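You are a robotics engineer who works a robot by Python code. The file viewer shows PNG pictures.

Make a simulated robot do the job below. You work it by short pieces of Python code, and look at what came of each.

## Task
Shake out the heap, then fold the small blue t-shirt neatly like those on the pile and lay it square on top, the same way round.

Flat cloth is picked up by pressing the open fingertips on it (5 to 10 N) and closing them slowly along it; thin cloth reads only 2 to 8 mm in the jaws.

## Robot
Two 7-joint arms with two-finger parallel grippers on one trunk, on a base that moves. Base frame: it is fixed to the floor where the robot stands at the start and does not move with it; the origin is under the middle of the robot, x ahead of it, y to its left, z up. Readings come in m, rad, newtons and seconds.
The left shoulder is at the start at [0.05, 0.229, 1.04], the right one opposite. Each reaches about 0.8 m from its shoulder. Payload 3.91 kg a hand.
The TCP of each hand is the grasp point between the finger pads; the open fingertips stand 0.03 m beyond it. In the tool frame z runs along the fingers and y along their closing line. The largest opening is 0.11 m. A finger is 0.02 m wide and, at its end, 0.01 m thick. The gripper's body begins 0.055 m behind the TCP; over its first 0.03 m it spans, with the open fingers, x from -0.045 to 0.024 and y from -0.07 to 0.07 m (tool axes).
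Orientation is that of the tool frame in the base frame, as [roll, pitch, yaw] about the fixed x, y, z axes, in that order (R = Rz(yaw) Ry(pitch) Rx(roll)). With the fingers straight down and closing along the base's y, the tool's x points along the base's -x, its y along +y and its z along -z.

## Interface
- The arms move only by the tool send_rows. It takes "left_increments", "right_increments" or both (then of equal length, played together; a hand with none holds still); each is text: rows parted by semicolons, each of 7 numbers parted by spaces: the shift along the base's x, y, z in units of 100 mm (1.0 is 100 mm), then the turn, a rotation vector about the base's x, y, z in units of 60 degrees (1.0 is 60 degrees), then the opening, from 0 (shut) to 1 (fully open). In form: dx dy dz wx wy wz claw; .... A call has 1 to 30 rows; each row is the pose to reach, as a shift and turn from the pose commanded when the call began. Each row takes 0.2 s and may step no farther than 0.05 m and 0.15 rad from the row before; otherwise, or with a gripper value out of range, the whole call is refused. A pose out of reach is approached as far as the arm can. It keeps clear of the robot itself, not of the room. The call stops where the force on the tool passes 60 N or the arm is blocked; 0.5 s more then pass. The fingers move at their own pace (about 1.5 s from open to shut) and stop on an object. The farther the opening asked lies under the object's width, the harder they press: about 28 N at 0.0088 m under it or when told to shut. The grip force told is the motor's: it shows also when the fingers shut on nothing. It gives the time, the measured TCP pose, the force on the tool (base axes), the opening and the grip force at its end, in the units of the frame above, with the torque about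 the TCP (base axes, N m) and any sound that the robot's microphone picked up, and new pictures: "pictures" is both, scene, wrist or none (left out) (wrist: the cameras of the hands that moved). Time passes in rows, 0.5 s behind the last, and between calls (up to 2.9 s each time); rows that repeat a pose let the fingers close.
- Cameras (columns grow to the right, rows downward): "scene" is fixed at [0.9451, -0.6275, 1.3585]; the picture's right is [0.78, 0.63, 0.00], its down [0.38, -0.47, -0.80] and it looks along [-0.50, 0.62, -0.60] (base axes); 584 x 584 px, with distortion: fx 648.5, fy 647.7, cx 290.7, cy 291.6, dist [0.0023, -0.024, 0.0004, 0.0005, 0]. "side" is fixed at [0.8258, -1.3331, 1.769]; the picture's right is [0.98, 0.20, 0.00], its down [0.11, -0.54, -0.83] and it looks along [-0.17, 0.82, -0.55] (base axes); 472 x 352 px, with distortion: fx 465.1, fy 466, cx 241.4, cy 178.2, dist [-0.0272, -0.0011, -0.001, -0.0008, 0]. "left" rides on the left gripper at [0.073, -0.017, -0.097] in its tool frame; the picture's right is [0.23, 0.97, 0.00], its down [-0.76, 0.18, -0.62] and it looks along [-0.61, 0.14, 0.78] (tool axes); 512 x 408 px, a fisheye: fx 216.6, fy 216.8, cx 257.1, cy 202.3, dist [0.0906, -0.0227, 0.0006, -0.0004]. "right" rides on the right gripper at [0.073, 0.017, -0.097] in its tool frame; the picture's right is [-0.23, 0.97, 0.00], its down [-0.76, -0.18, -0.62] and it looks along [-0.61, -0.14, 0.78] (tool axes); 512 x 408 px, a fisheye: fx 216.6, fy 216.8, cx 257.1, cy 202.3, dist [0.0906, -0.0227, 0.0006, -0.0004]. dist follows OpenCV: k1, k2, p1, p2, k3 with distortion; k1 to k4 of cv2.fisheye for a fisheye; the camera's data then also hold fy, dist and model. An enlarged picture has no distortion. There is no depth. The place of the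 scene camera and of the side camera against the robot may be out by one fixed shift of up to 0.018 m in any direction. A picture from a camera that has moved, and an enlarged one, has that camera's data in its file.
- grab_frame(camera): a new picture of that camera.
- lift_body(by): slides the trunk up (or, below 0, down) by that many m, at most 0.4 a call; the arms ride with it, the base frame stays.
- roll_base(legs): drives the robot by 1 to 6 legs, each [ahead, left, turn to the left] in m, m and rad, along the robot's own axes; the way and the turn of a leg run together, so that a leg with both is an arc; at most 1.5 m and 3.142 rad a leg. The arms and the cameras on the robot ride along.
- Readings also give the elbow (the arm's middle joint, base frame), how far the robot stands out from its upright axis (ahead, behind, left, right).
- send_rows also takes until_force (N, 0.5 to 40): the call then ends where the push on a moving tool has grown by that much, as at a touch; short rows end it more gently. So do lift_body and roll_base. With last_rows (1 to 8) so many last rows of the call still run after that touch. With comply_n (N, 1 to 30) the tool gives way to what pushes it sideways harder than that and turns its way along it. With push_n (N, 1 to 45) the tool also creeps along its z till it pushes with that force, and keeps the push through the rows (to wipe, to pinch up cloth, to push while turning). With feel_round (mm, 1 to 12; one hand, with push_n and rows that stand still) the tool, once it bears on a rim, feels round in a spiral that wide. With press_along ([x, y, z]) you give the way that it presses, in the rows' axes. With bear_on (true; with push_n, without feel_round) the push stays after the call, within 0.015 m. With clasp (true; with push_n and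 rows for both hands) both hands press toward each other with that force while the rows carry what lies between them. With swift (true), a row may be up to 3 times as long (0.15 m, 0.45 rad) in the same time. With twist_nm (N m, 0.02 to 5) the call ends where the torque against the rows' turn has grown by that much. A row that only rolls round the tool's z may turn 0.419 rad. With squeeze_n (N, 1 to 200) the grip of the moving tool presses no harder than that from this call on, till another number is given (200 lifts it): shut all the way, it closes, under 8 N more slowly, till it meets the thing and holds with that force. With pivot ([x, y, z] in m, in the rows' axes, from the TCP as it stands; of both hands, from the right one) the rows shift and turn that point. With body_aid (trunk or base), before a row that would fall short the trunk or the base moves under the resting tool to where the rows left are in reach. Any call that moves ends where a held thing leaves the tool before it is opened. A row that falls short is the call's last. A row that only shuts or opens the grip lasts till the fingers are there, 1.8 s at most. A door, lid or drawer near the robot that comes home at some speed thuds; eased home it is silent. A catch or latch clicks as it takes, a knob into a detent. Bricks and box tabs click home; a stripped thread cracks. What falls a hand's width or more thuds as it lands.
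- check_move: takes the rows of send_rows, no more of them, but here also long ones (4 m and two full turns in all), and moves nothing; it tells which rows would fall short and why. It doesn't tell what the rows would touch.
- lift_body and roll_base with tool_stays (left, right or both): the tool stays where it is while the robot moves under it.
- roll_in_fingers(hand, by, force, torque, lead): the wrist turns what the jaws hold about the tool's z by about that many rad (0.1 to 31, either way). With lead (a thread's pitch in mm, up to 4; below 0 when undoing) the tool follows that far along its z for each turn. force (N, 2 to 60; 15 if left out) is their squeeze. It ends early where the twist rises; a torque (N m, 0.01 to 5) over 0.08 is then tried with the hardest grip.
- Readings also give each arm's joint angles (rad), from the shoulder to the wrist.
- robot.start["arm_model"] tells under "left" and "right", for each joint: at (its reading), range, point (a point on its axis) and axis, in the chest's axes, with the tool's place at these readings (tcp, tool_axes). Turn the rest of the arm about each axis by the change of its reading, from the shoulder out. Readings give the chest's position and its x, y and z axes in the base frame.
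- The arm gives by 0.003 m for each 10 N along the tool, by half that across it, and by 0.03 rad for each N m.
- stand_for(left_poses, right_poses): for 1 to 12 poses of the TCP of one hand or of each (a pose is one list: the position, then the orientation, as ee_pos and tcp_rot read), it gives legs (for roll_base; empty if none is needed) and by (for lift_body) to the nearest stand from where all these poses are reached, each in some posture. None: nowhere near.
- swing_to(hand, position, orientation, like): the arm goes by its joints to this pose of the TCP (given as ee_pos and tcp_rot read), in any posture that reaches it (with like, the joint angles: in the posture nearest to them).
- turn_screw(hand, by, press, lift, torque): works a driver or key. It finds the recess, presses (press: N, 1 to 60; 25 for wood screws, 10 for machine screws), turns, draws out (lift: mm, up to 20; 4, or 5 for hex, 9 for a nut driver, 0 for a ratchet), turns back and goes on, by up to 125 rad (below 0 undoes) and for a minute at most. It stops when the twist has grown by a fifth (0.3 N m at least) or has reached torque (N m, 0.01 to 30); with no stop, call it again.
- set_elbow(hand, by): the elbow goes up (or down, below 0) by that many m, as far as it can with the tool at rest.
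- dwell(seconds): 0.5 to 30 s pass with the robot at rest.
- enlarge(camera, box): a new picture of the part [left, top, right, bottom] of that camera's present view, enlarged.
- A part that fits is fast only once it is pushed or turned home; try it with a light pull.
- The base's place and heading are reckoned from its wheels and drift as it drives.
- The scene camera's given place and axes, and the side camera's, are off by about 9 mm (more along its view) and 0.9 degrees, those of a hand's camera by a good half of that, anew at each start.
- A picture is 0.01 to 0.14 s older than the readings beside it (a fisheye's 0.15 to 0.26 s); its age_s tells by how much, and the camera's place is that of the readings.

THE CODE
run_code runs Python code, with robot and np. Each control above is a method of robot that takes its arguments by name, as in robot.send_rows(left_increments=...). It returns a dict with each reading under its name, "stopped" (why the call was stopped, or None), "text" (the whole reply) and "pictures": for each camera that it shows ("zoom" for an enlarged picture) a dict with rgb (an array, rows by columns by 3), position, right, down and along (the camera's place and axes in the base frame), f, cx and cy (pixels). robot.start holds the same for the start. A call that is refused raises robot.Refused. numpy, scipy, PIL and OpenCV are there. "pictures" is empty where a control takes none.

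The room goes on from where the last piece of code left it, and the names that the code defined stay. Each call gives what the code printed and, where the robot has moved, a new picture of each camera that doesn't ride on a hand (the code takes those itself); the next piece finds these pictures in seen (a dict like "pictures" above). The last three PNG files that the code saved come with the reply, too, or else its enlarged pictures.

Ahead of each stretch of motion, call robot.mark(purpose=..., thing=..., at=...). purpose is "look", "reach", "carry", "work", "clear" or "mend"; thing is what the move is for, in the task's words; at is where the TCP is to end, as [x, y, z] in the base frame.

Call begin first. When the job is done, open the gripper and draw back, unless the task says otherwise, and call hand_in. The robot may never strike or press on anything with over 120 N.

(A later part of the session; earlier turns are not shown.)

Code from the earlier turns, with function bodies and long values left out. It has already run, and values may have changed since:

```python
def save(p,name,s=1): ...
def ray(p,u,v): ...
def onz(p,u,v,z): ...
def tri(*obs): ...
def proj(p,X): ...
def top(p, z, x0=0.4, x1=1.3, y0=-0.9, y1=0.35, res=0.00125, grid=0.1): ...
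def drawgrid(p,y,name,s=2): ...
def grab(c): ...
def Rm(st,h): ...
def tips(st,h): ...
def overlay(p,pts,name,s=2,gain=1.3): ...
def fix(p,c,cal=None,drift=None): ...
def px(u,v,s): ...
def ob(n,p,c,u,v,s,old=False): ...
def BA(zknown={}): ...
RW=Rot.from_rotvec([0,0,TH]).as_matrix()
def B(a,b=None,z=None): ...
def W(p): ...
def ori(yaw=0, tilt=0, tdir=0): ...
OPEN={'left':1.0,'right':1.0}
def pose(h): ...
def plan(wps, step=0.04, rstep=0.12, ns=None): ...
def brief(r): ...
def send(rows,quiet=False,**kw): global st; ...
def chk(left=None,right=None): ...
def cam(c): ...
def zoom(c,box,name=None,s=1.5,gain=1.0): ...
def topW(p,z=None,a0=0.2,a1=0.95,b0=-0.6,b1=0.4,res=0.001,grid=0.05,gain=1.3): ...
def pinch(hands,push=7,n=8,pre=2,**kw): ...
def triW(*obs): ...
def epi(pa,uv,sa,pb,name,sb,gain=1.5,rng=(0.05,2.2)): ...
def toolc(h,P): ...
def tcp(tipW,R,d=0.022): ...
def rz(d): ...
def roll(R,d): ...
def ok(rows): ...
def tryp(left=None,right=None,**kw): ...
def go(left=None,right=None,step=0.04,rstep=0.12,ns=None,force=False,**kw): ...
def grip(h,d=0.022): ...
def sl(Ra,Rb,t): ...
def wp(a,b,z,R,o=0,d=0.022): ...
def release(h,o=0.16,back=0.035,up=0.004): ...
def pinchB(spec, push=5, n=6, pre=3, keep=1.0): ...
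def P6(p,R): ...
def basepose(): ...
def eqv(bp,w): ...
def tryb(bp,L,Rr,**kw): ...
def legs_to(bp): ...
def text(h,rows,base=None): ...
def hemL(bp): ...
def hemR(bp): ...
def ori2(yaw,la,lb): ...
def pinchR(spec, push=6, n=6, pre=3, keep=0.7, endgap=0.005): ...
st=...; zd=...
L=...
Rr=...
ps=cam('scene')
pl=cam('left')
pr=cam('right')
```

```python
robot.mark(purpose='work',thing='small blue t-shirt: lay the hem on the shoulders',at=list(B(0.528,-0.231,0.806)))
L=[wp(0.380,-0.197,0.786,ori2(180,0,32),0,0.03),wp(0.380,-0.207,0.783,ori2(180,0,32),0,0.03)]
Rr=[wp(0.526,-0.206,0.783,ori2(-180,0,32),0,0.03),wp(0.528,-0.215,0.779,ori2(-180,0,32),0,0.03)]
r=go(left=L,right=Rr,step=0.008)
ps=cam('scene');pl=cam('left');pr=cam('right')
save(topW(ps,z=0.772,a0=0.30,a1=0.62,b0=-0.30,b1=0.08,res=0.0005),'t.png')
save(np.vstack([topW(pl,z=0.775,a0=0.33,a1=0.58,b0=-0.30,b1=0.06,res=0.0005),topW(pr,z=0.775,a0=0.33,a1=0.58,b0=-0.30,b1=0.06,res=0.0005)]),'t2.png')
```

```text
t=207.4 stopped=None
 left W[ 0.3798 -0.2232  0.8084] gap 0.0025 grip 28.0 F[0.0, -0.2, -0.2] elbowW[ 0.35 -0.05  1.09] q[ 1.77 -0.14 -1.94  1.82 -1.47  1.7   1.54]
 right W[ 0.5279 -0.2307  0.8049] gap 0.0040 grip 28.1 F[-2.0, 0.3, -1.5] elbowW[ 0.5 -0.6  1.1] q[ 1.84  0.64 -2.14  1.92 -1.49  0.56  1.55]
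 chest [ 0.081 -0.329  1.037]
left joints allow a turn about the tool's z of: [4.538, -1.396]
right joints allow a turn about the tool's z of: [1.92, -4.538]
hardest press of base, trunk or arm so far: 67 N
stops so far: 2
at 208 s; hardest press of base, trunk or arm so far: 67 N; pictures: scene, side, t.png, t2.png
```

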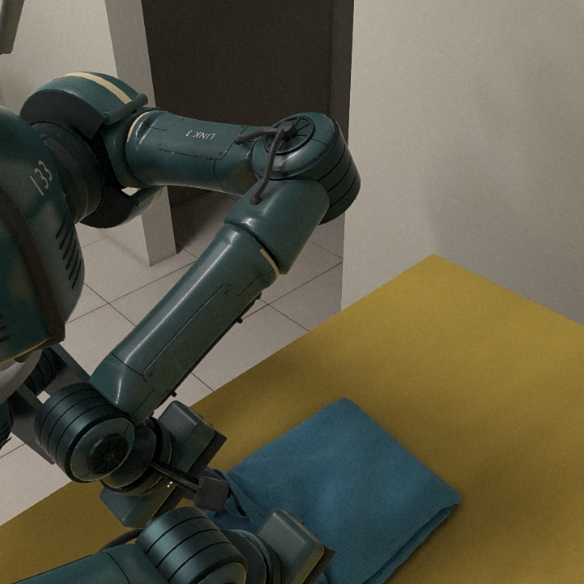

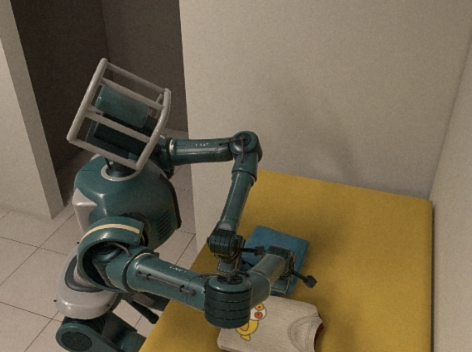

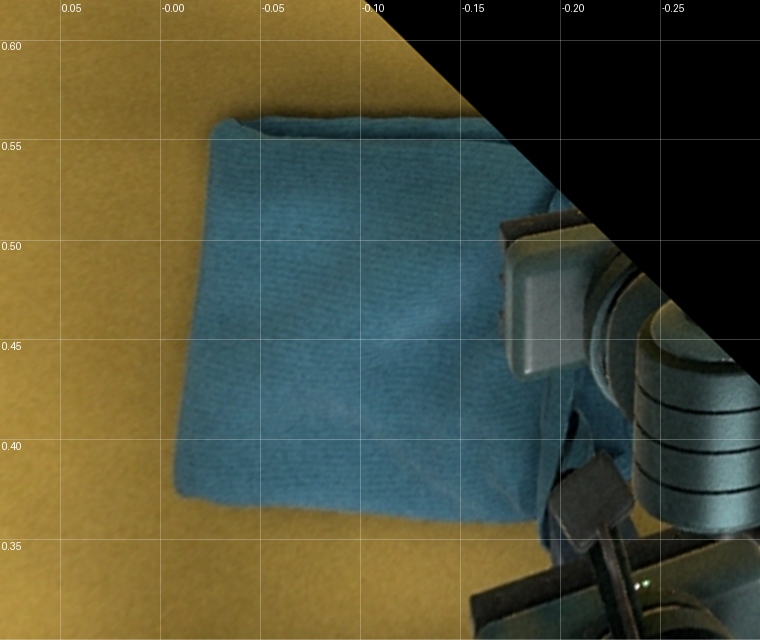

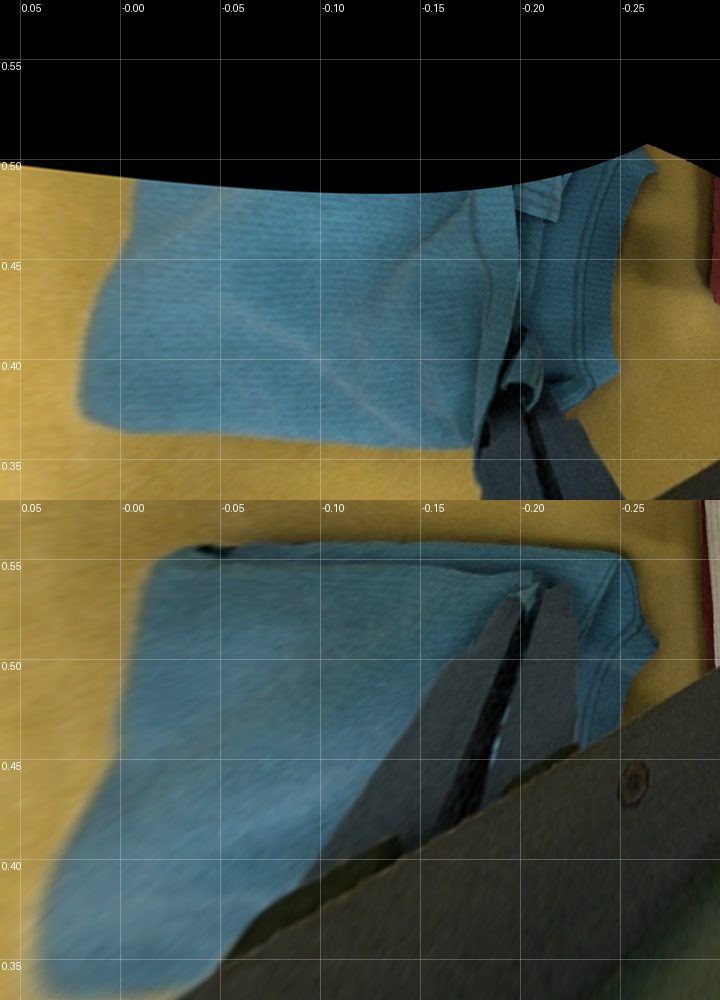

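```python
robot.mark(purpose='reach',thing='small blue t-shirt: collar-end corners, all layers',at=list(B(0.528,-0.24,0.797)))
def regrip(yaw,a,b,o):
    return [wp(a,b,0.775,ori2(yaw,0,14),0,0.03),wp(a,b,0.7675,ori2(yaw,0,1),0,0.03),wp(a,b-(o*0.11-0.004)/2,0.7675,ori2(yaw,0,1),o,0.03)]
r=go(left=regrip(180,0.384,-0.206,0.46),right=regrip(-180,0.528,-0.214,0.47),ns=[3,3,5])
pl=cam('left');pr=cam('right')
save(np.clip(pr['rgb']*1.4,0,255).astype(np.uint8),'r.png',1.8); save(np.clip(pl['rgb']*1.4,0,255).astype(np.uint8),'l.png',1.8)
zh=zoom('scene',[150,400,370,584],'zh.png',1.6,1.4)
```

```text
t=210.5 stopped=None
 left W[ 0.3838 -0.2293  0.7981] gap 0.0505 grip 0.2 F[0.1, 0.2, 1.4] elbowW[0.32 0.05 1.06] q[ 1.66  0.21 -1.82  2.   -1.59  1.35  1.42]
 right W[ 0.5284 -0.2386  0.7974] gap 0.0522 grip 0.6 F[0.1, 0.2, 2.0] elbowW[ 0.51 -0.51  1.12] q[ 1.91  0.34 -2.16  1.7  -1.28  1.06  1.55]
 chest [ 0.081 -0.329  1.037]
left joints allow a turn about the tool's z of: [4.363, -1.571]
right joints allow a turn about the tool's z of: [1.571, -4.538]
hardest press of base, trunk or arm so far: 67 N
stops so far: 2
at 211 s; hardest press of base, trunk or arm so far: 67 N; pictures: scene, side, r.png, l.png, zh.png
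```

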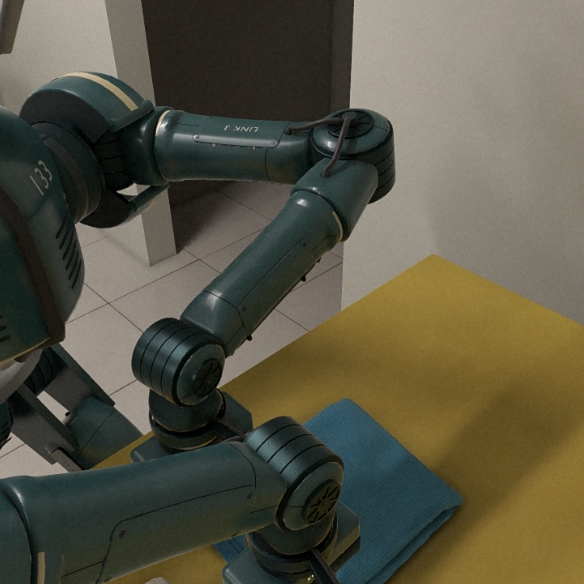

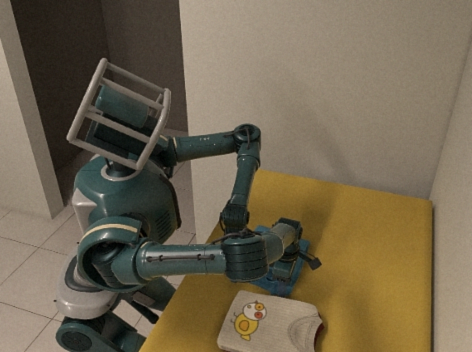

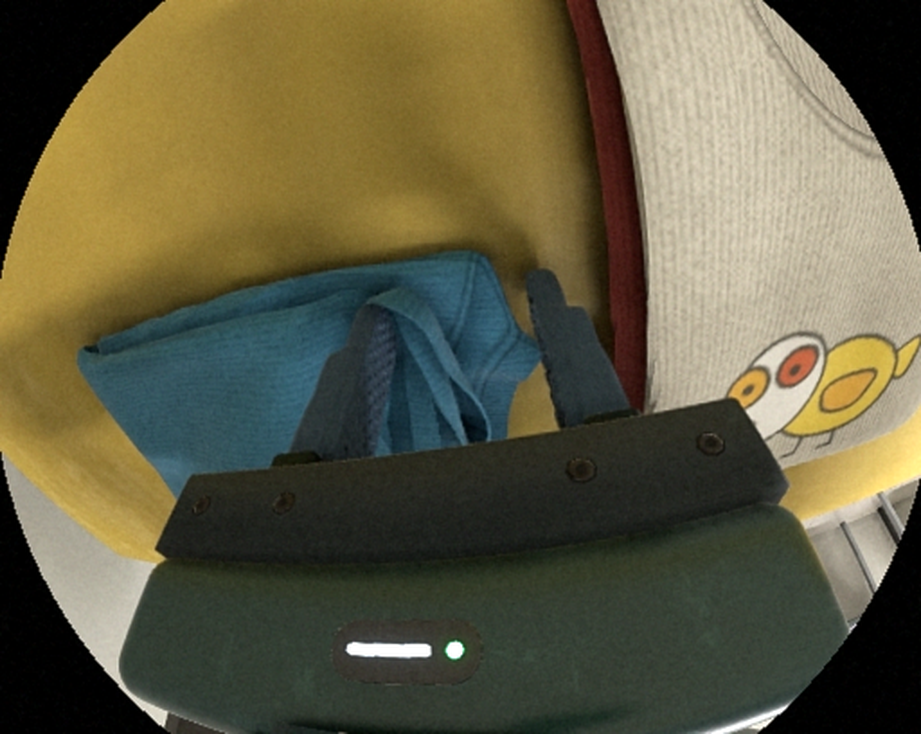

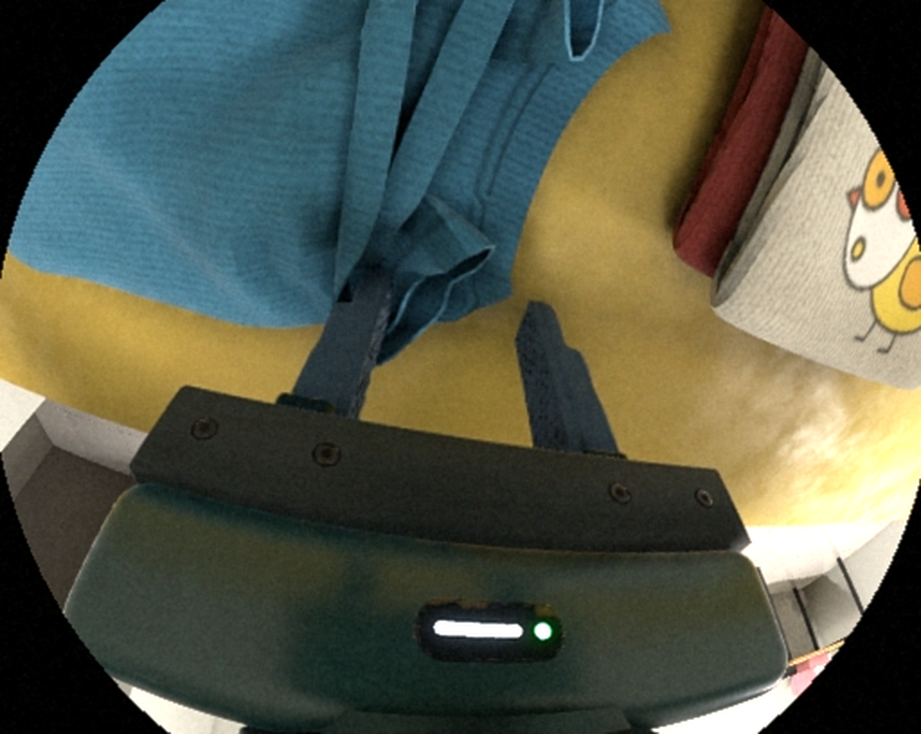

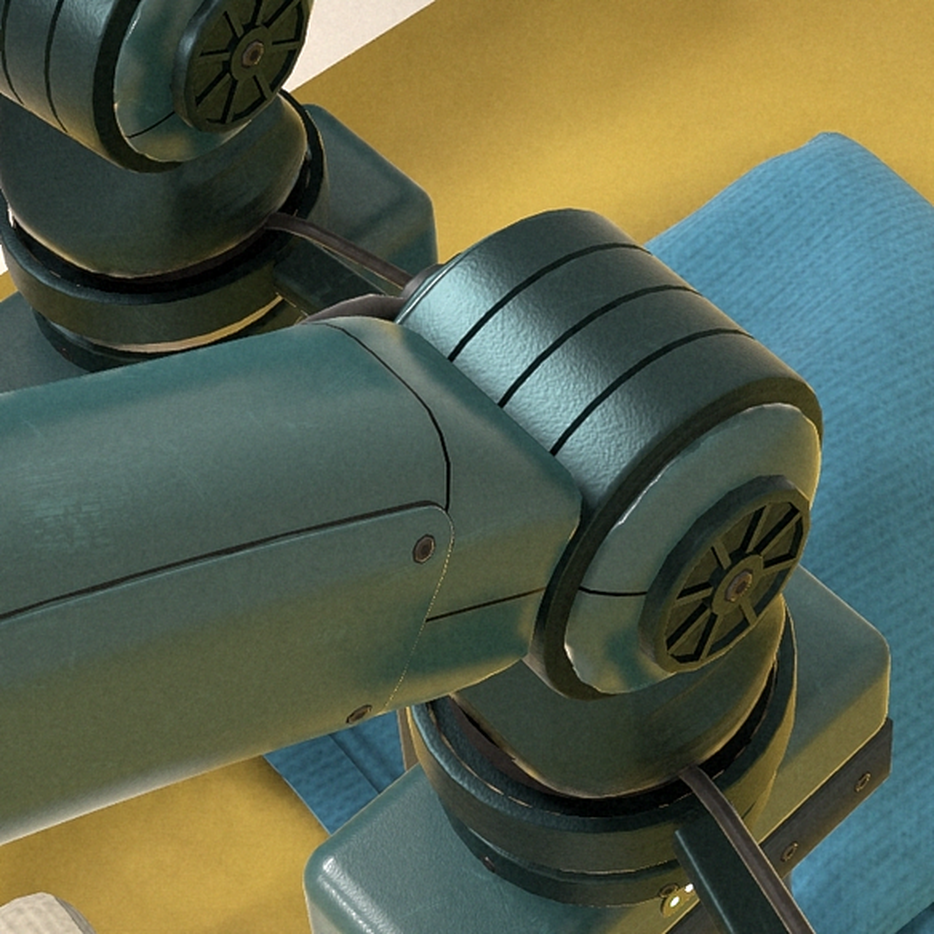

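```python
def scoop(spec,dz=0.007,push=8,n=7,pre=3,endgap=0.009,tmax=20):
    rows={}
    for h,yaw in spec.items():
        p,R=pose(h);o=OPEN[h];g0=st[h+'_finger_gap'];v=RW@np.array([0,1.,0])
        y=R[:,1]*np.sign(R[:,1]@v);P=p+R[:,2]*0.03+y*g0/2;w=[]
        def at(g,t,o_):
            Q=ori2(yaw,0,t);y=Q[:,1]*np.sign(Q[:,1]@v);return (P-y*g/2-Q[:,2]*0.03,Q,o_)
        tl=lambda g:min(tmax,np.degrees(np.arcsin(dz/(g+0.01))))
        for i in range(pre): w.append(at(g0,1+(tl(g0)-1)*min(1,(i+1)/(pre-1)),o))
        for i in range(n):
            f=(i+1)/n;g=max(endgap,g0*(1-f));w.append(at(g,tl(g),o*(1-f)))
        rows[h]=w+[w[-1]]*2
    o,t=ok(rows)
    if not o: raise RuntimeError(t)
    return send(rows,push_n=push)
robot.mark(purpose='work',thing='small blue t-shirt: pinch all layers at the shoulders',at=list(B(0.528,-0.228,0.793)))
r=scoop({'left':180,'right':-180},tmax=18)
pl=cam('left');pr=cam('right')
save(np.clip(pr['rgb']*1.4,0,255).astype(np.uint8),'r.png',1.8); save(np.clip(pl['rgb']*1.4,0,255).astype(np.uint8),'l.png',1.8)
zd=zoom('side',[215,205,335,315],'zd.png',1.8,1.4)
```

```text
t=213.4 stopped=None
 left W[ 0.3843 -0.218   0.7924] gap 0.0047 grip 17.3 F[-0.1, -2.3, 7.0] elbowW[0.34 0.   1.08] q[ 1.71  0.04 -1.9   1.91 -1.57  1.53  1.5 ]
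 right W[ 0.5275 -0.2256  0.7928] gap 0.0085 grip 22.8 F[-2.3, -1.4, 6.9] elbowW[ 0.51 -0.55  1.1 ] q[ 1.85  0.49 -2.13  1.81 -1.4   0.79  1.56]
 chest [ 0.081 -0.329  1.038]
left joints allow a turn about the tool's z of: [4.363, -1.396]
right joints allow a turn about the tool's z of: [1.745, -4.538]
hardest press of base, trunk or arm so far: 67 N
stops so far: 2
at 214 s; hardest press of base, trunk or arm so far: 67 N; pictures: scene, side, r.png, l.png, zd.png
```

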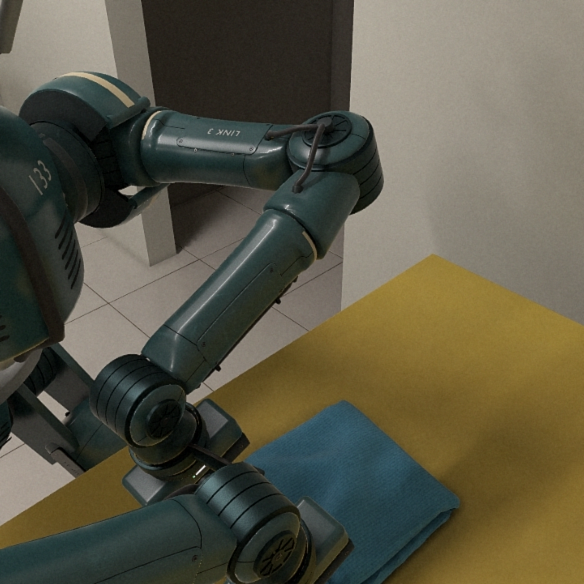

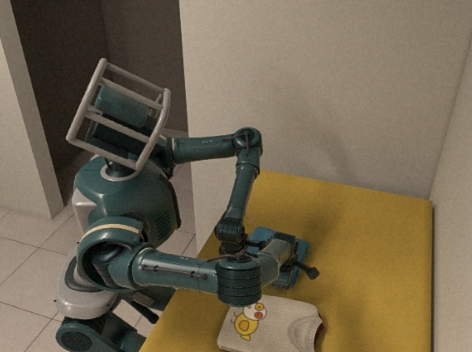

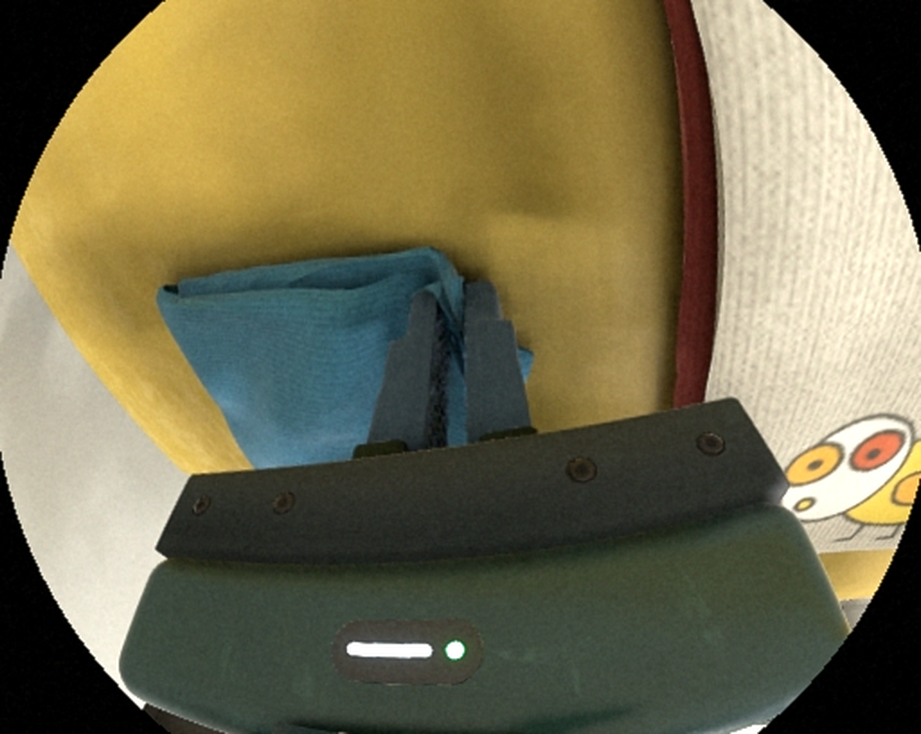

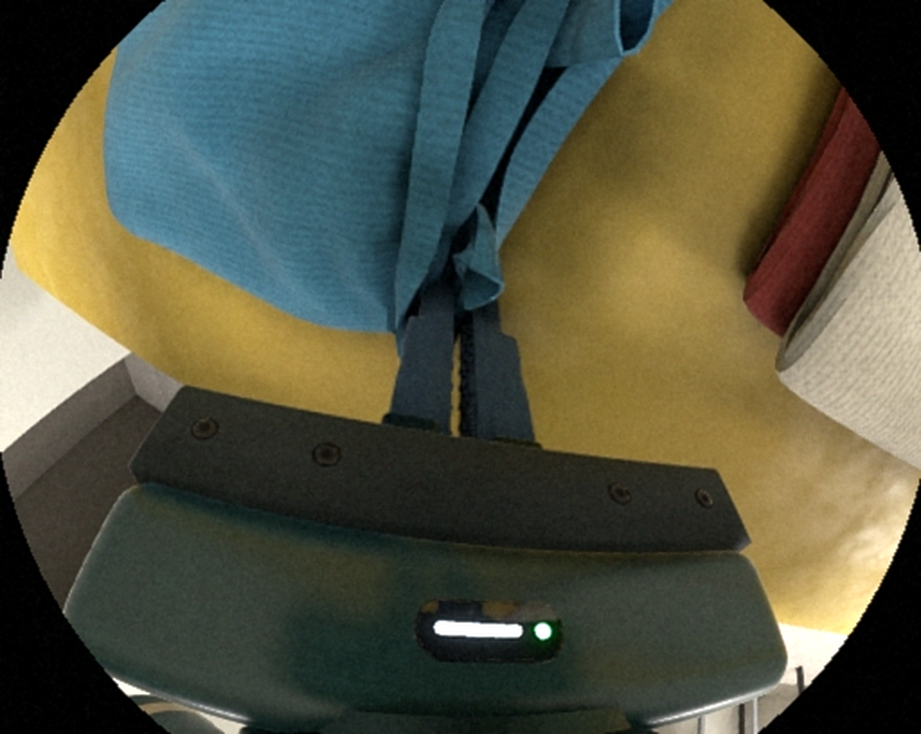

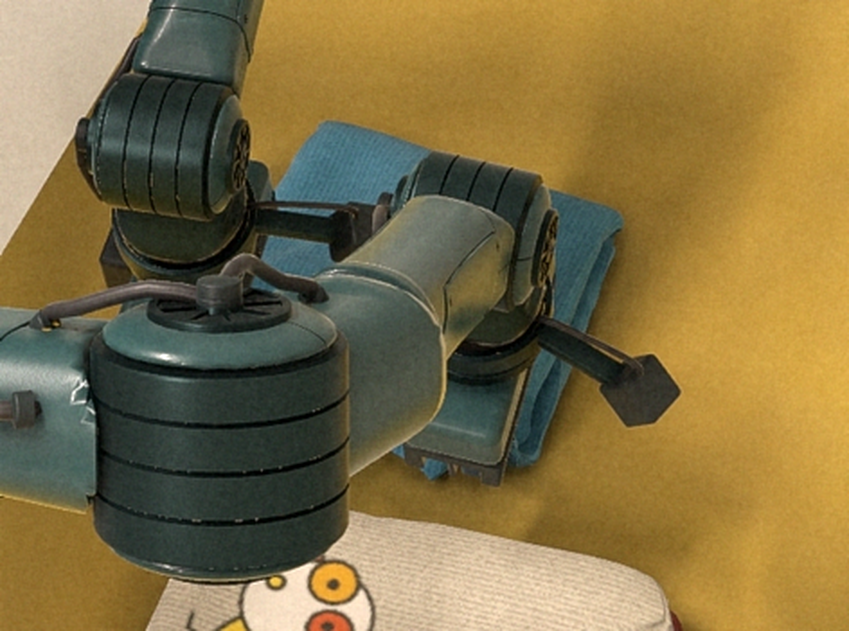

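```python
robot.mark(purpose='carry',thing='small blue t-shirt',at=list(B(0.528,-0.205,0.875)))
gl,gr=grip('left',0.03),grip('right',0.03);print(gl,gr)
L=[wp(0.384,gl[1]+0.002,0.79,ori2(180,0,18),0,0.03),wp(0.384,gl[1]+0.012,0.845,ori2(180,0,16),0,0.03)]
Rr=[wp(0.528,gr[1]+0.002,0.79,ori2(-180,0,18),0,0.03),wp(0.528,gr[1]+0.012,0.845,ori2(-180,0,16),0,0.03)]
r=go(left=L,right=Rr,step=0.018)
pl=cam('left');pr=cam('right')
save(np.clip(pr['rgb']*1.4,0,255).astype(np.uint8),'r.png',1.8); save(np.clip(pl['rgb']*1.4,0,255).astype(np.uint8),'l.png',1.8)
zd=zoom('side',[215,205,335,315],'zd.png',1.8,1.4)
```

```text
[ 0.38436235 -0.2088111   0.76383555] [ 0.52735232 -0.21623351  0.76430066]
t=215.3 stopped=None
 left W[ 0.3839 -0.2038  0.8703] gap 0.0040 grip 27.8 F[0.2, -0.5, -0.6] elbowW[0.32 0.03 1.12] q[ 1.84  0.14 -1.75  1.96 -1.41  1.63  1.43]
 right W[ 0.5292 -0.212   0.8705] gap 0.0080 grip 20.9 F[-1.0, 0.1, -1.0] elbowW[ 0.5  -0.55  1.14] q[ 1.98  0.46 -2.03  1.78 -1.25  0.98  1.54]
 chest [ 0.082 -0.329  1.038]
left joints allow a turn about the tool's z of: [4.363, -1.571]
right joints allow a turn about the tool's z of: [1.92, -4.538]
hardest press of base, trunk or arm so far: 67 N
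stops so far: 2
at 216 s; hardest press of base, trunk or arm so far: 67 N; pictures: scene, side, r.png, l.png, zd.png
```

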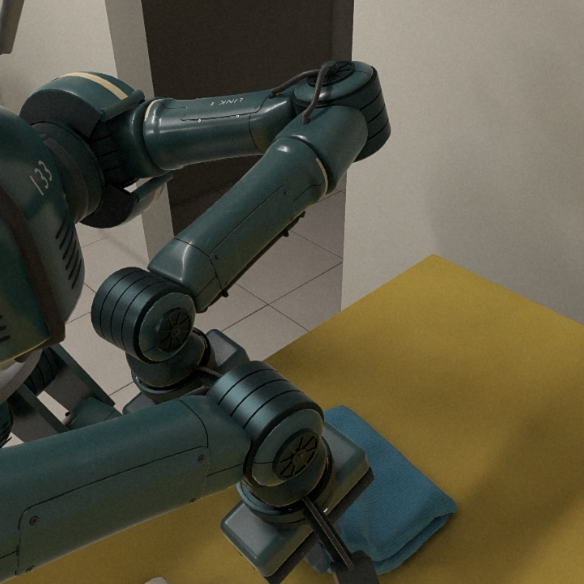

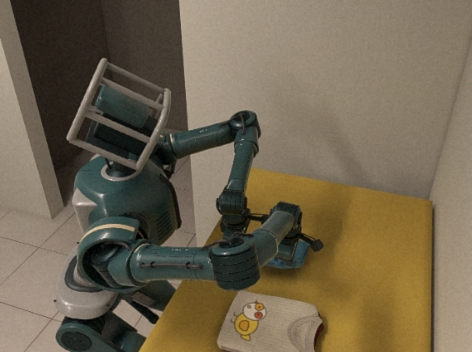

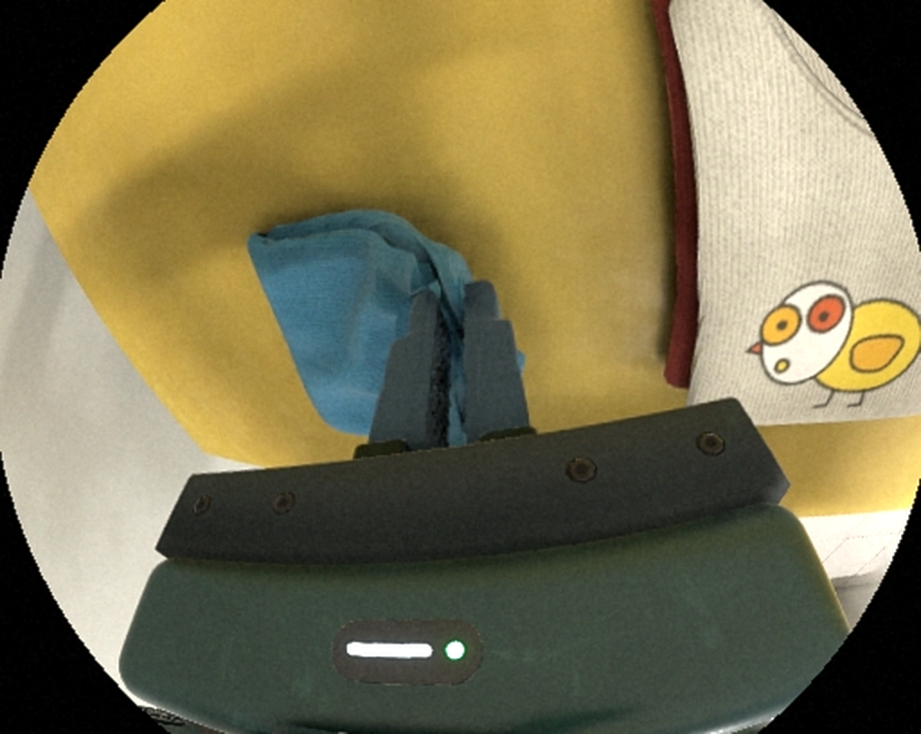

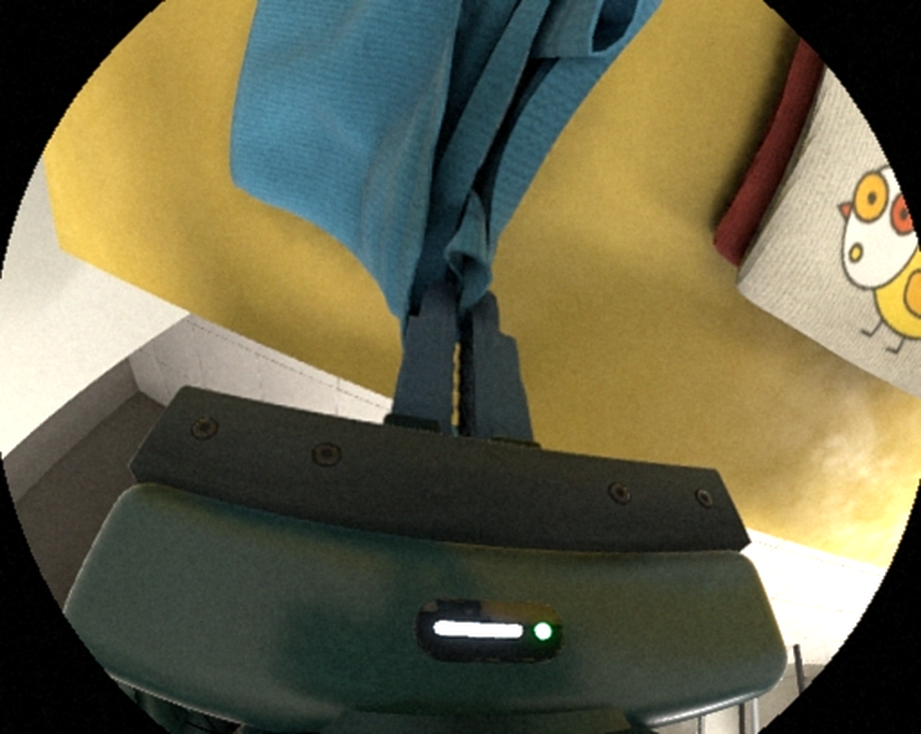

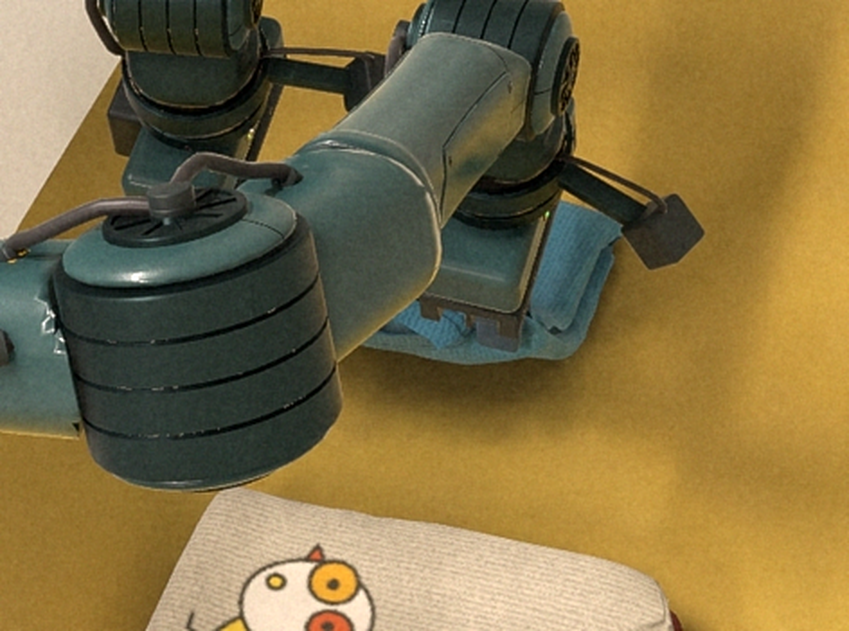

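```python
def pair(ca,cb,z,psi,tilt=0,skew=0.0,dz=0.0,wid=0.144,o=0):
    # psi: heading of the print side's normal when hanging; tilt>0: fingers lean toward that heading; skew: right hand further along -normal; dz: right hand higher
    n=np.array([np.cos(np.radians(psi)),np.sin(np.radians(psi))]);l=np.array([-n[1],n[0]]);c=np.array([ca,cb]);dy=psi+90
    pl_=c-l*wid/2+n*skew/2;pr_=c+l*wid/2-n*skew/2
    return wp(*pl_,z-dz/2,ori(180+dy,tilt,psi),o,0.03),wp(*pr_,z+dz/2,ori(-180+dy,tilt,psi),o,0.03)
def both(ps_): return [p[0] for p in ps_],[p[1] for p in ps_]
print([W(x[0]).round(3) for x in pair(0.456,-0.2,0.845,-90,-16,-0.008)],W(pose('left')[0]).round(3),W(pose('right')[0]).round(3))
for ba in (0.11,0.125,0.14):
  for tl in (25,35,42):
    bp=(ba,-0.403,1)
    L,Rr=both([pair(0.456,-0.175,0.93,-90,-8,-0.004,0.002),pair(0.45,-0.17,1.0,-100,0,0,0.003)])
    L2,R2=both([pair(0.42,-0.403,1.035,-178,0,0,0.003),pair(0.53,-0.403,0.93,-178,15),pair(0.612,-0.403,0.815,-178,tl),pair(0.635,-0.403,0.85,-178,tl)])
    o,t,_=tryp(L+eqv(bp,L2),Rr+eqv(bp,R2));print(bp,tl,o,'' if o else t[:260])
```

```text
[array([ 0.384, -0.204,  0.874]), array([ 0.528, -0.212,  0.874])] [ 0.384 -0.204  0.87 ] [ 0.529 -0.212  0.87 ]
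(0.11, -0.403, 1) 25 True 
(0.11, -0.403, 1) 35 False left hand would fall short: row 25 (row 25: joint 3, 6 at its end (1 is at the shoulder); short by 0.019 m and 0.0 rad; no clear posture reaches the last pose from here; it does with the base 0.1 m ahead and 0.0 to the left; it does with the tool turned by [0.
(0.11, -0.403, 1) 42 False left hand would fall short: row 23, 24, 25 (row 23: joint 6 at its end (1 is at the shoulder); short by 0.009 m and 0.052 rad; no clear posture reaches the last pose from here; it does with the base 0.1 m ahead and 0.0 to the left; it does with the tool turned
(0.125, -0.403, 1) 25 True 
(0.125, -0.403, 1) 35 True 
(0.125, -0.403, 1) 42 False left hand would fall short: row 24, 25 (row 24: joint 6 at its end (1 is at the shoulder); short by 0.013 m and 0.0 rad; no clear posture reaches the last pose from here; it does with the base 0.1 m ahead and 0.0 to the left; it does with the tool turned by [0
(0.14, -0.403, 1) 25 True 
(0.14, -0.403, 1) 35 True 
(0.14, -0.403, 1) 42 False left hand would fall short: row 25 (row 25: joint 3, 6 at its end (1 is at the shoulder); short by 0.01 m and 0.0 rad; no clear posture reaches the last pose from here; it does with the base 0.1 m ahead and 0.0 to the left; it does with the tool turned by [0.1
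at 216 s; hardest press of base, trunk or arm so far: 67 N; pictures: scene, side
```

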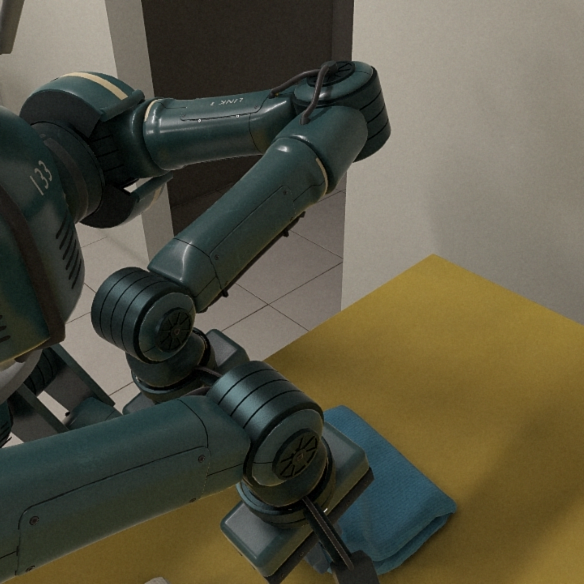

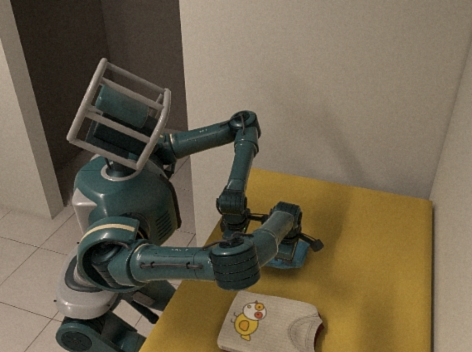

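```python
bp=(0.135,-0.403,1.0);c=basepose();dth=c[2]-bp[2]
e=W(eqv(bp,[(B(0.425,-0.403,1.04),np.eye(3),0)])[0][0]);psiE=-178+dth;print(e,psiE)
robot.mark(purpose='carry',thing='small blue t-shirt: to the pile',at=list(B(0.425,-0.475,1.07)))
P=[pair(0.456,-0.176,0.915,-90,-9,-0.005,0.002),pair(0.454,-0.165,0.975,-92,-3,-0.002,0.003)]
for f,z in ((0.2,1.015),(0.47,1.034),(0.75,1.04),(0.93,1.04),(1.0,1.04)):
    P.append(pair(0.454+(e[0]-0.454)*f,-0.165+(e[1]+0.165)*f,z,-92+(psiE+92)*f,0,0,0.003))
L,Rr=both(P)
r=go(left=L,right=Rr,step=0.025,rstep=0.1)
pl=cam('left');pr=cam('right')
save(np.hstack([np.clip(pl['rgb']*1.4,0,255),np.clip(pr['rgb']*1.4,0,255)]).astype(np.uint8),'r.png',1.3)
zh=zoom('scene',[20,200,400,584],'zh.png',1.6,1.4)
zd=zoom('side',[170,150,320,300],'zd.png',1.8,1.4)
```

```text
[ 0.35230102 -0.23045849  1.04      ] -158.5454067138296
t=220.4 stopped=None
 left W[ 0.326  -0.1627  1.0685] gap 0.0037 grip 28.0 F[-0.1, -0.1, -0.3] elbowW[0.23 0.11 1.18] q[ 2.09  0.5  -1.32  2.01 -0.93  1.79  0.09]
 right W[ 0.3777 -0.2977  1.0702] gap 0.0075 grip 20.6 F[0.2, 0.0, 0.4] elbowW[ 0.37 -0.6   1.29] q[ 2.7   0.46 -1.99  2.01 -0.6   1.41  2.78]
 chest [ 0.081 -0.329  1.038]
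left joints allow a turn about the tool's z of: [3.142, -3.491]
right joints allow a turn about the tool's z of: [0.349, -6.283]
hardest press of base, trunk or arm so far: 67 N
stops so far: 2
at 222 s; hardest press of base, trunk or arm so far: 67 N; pictures: scene, side, r.png, zh.png, zd.png
```

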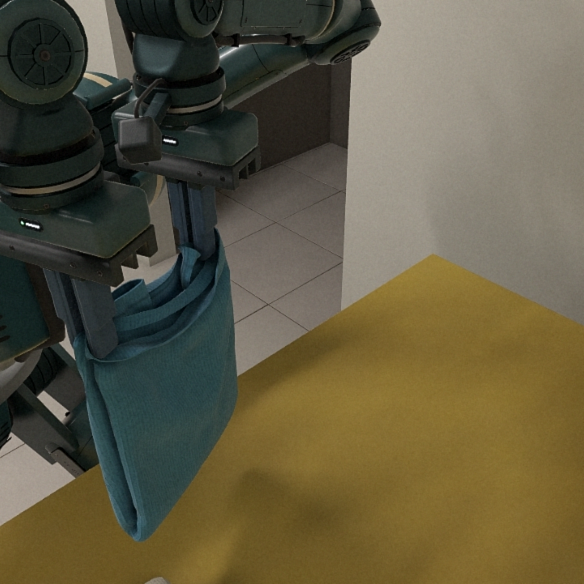

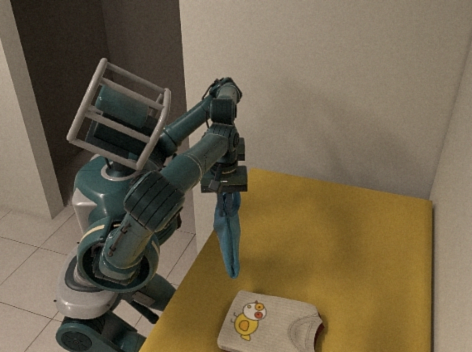

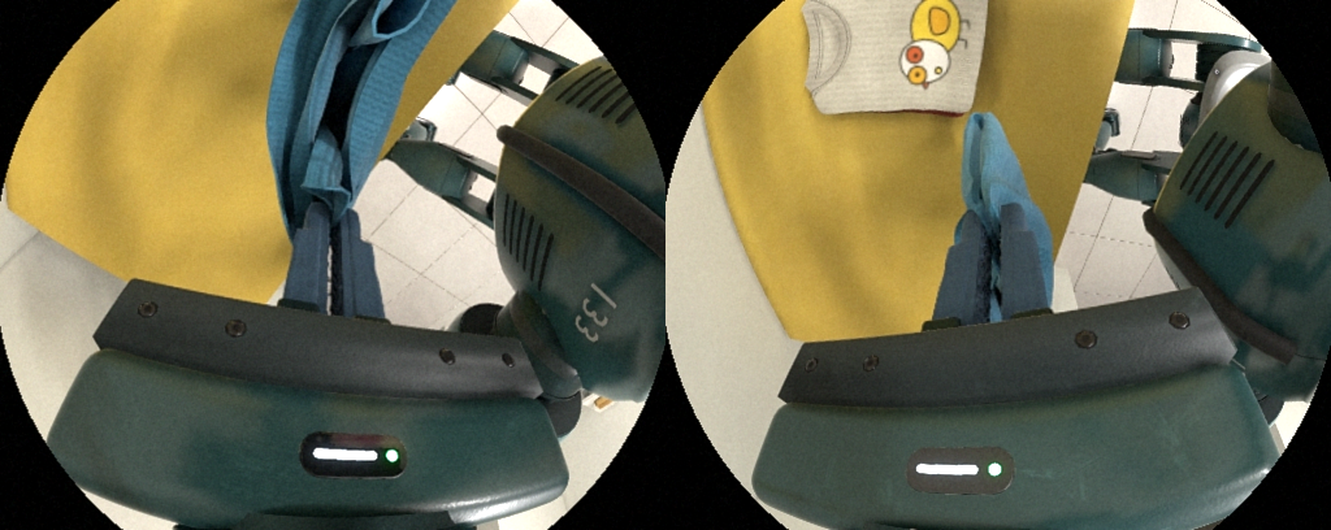

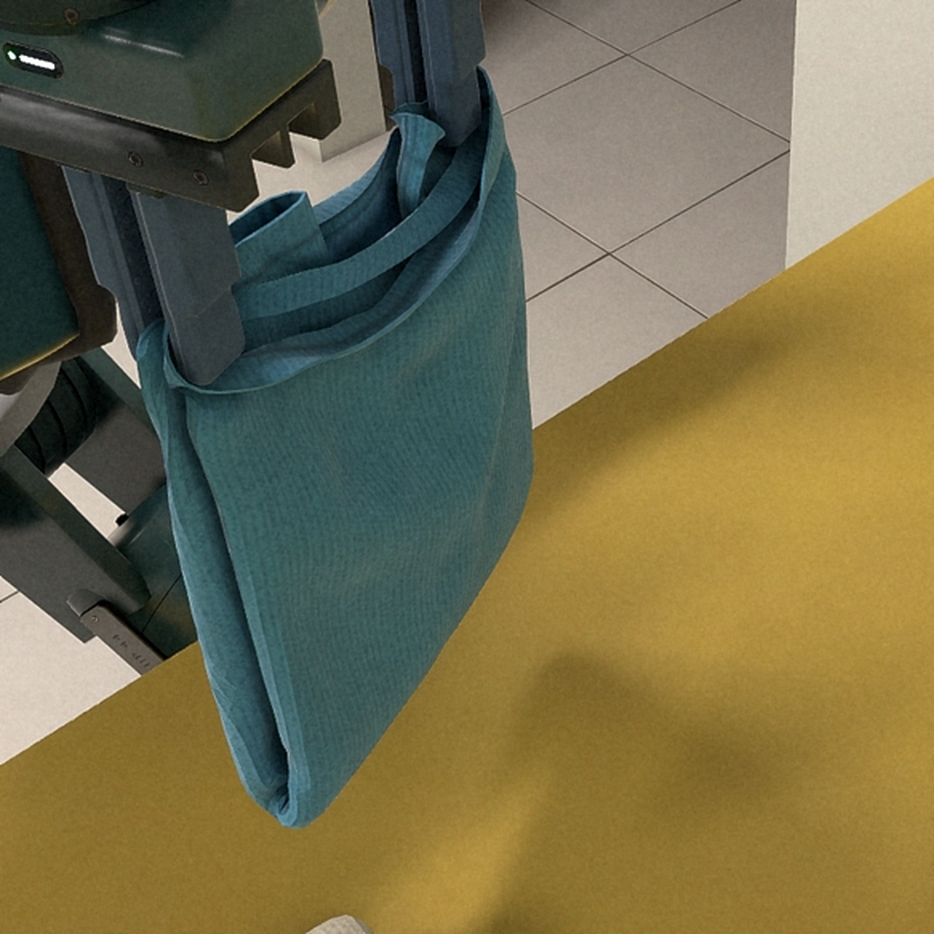

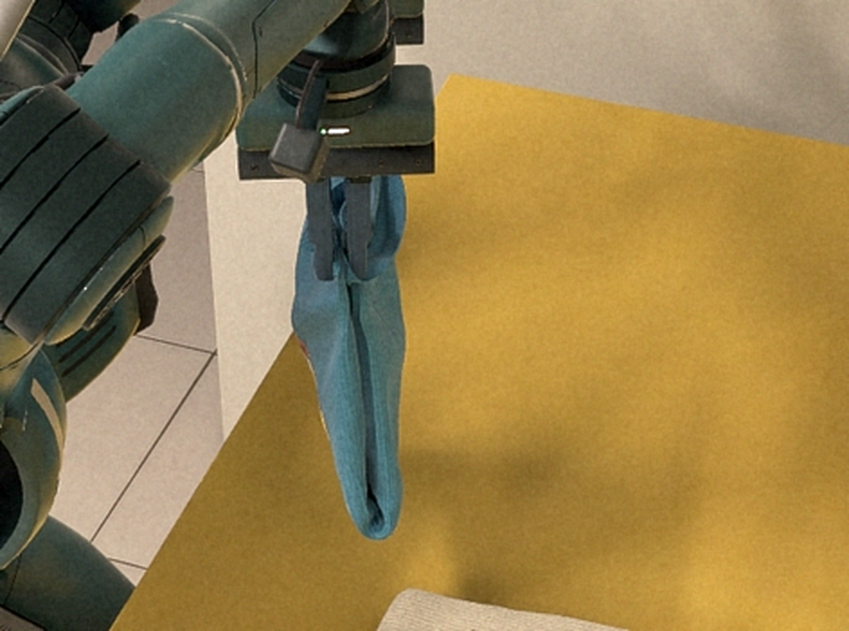

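```python
print('right bottom',triW((zh,295,826,1.6),(zd,377,538,1.8),(pr,980-665.6,114,1.3)))
print(grip('left',0.03),grip('right',0.03))
# left bottom corner on the hanging plane
gl,gr=grip('left',0.03),grip('right',0.03);l=(gr-gl)[:2];l/=np.linalg.norm(l);nn=np.array([l[1],-l[0],0])
def onplane(pic,u,v,s,off=0):
    o,d=ray(pic,*px(u,v,s));o=W(o);d=RW.T@d;p0=(gl+gr)/2+nn*off;x=o+d*((p0-o)@nn)/(d@nn);return np.array([(x-p0)[:2]@l,x[2]]).round(4)
for n_,uv in dict(rb=(295,826),lb=(526,510),lmid=(528,350),ltop=(487,72),rtop=(140,350),rmid=(195,600)).items(): print(n_,onplane(zh,*uv,1.6),onplane(zh,*uv,1.6,-0.008))
zp=zoom('right',[90,0,270,110],'zp.png',1.6,1.2)
save(topW(pr,z=0.795,a0=0.36,a1=0.70,b0=-0.55,b1=-0.25,res=0.0005),'t.png')
zq=zoom('side',[205,270,345,352],'zq.png',1.8,1.2)
```

```text
right bottom (array([ 0.404 , -0.3169,  0.8403]), [0.0017, 0.001, 0.0009])
[ 0.32590059 -0.16283207  1.03850053] [ 0.3778873  -0.29772395  1.04020043]
rb [0.0853 0.8049] [0.0924 0.8206]
lb [-0.1006  0.8011] [-0.0882  0.8169]
lmid [-0.1142  0.8922] [-0.1015  0.9054]
ltop [-0.1012  1.0455] [-0.0888  1.0545]
rtop [0.0954 1.0618] [0.1023 1.0702]
rmid [0.1013 0.9579] [0.108  0.9693]
at 222 s; hardest press of base, trunk or arm so far: 67 N; pictures: zp.png, t.png, zq.png
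```

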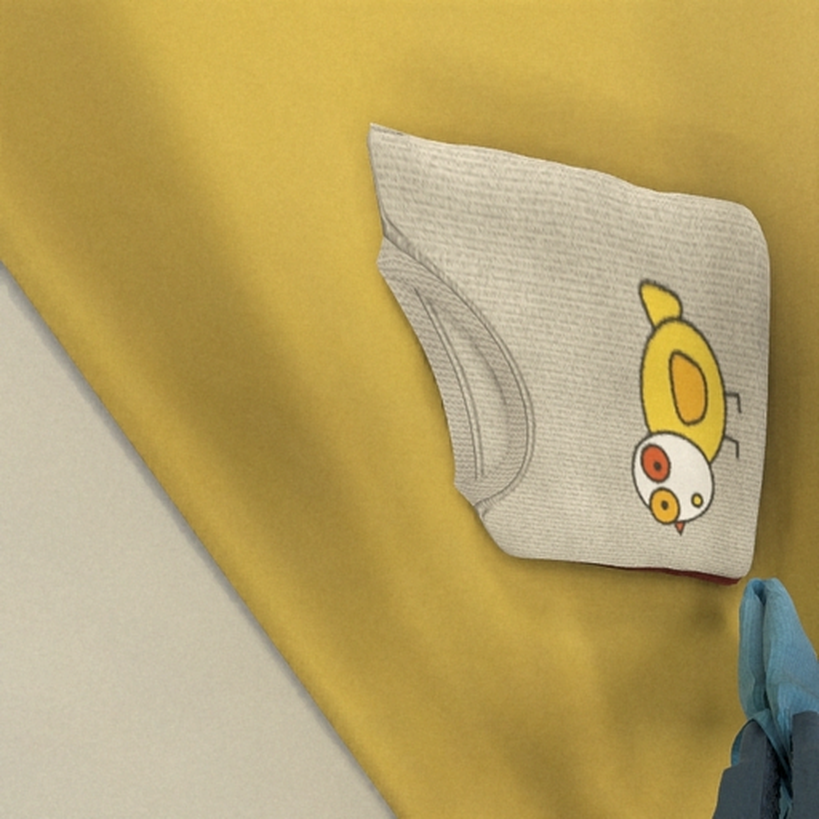

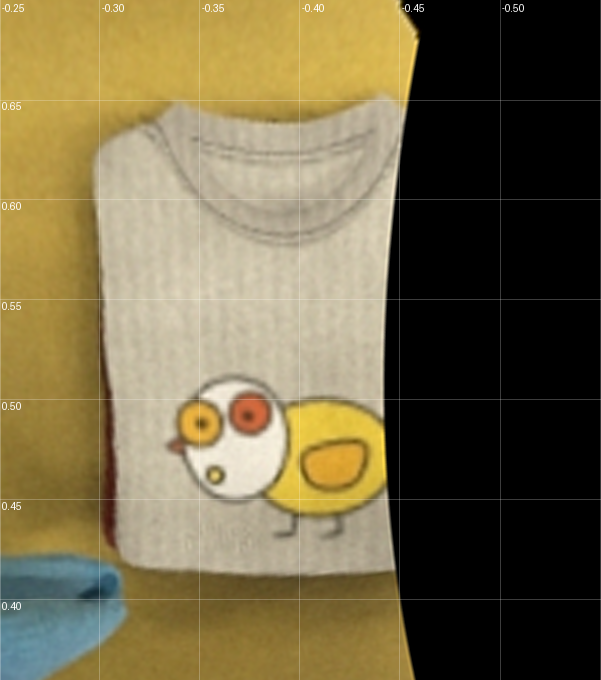

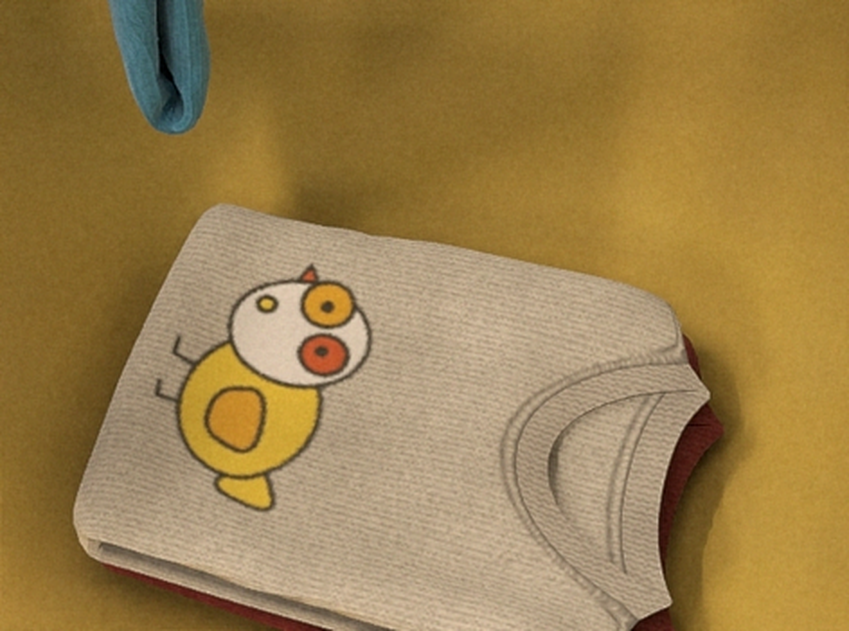

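```python
for n_,o in dict(eye1=((656,466),(321,352)),eye2=((664,506),(327,307)),beak=((680,534),(311,265)),tipL=((455,487),(710,398)),tipR=((378,263),(671,606)),tail=((643,283),(272,508)),cornL=((745,574),(215,205)),cornR=((758,208),(75,535))).items():
    print(n_,triW((zp,*o[0],1.6),(zq,*o[1],1.8)))
save(topW(zp,z=0.795,a0=0.36,a1=0.70,b0=-0.55,b1=-0.25,res=0.0005),'t.png')
```

```text
eye1 (array([ 0.4928, -0.3745,  0.7929]), [0.001, 0.001])
eye2 (array([ 0.4882, -0.3506,  0.7937]), [0.0009, 0.0009])
beak (array([ 0.4754, -0.334 ,  0.7981]), [0.0007, 0.0007])
tipL (array([ 0.6565, -0.3381,  0.7844]), [0.0006, 0.0006])
tipR (array([ 0.6596, -0.4457,  0.785 ]), [0.0003, 0.0003])
tail (array([ 0.4955, -0.4594,  0.7941]), [0.001, 0.001])
cornL (array([ 0.4216, -0.3117,  0.7944]), [0.0004, 0.0004])
cornR (array([ 0.4254, -0.4966,  0.7946]), [0.001, 0.001])
at 222 s; hardest press of base, trunk or arm so far: 67 N; pictures: t.png
```

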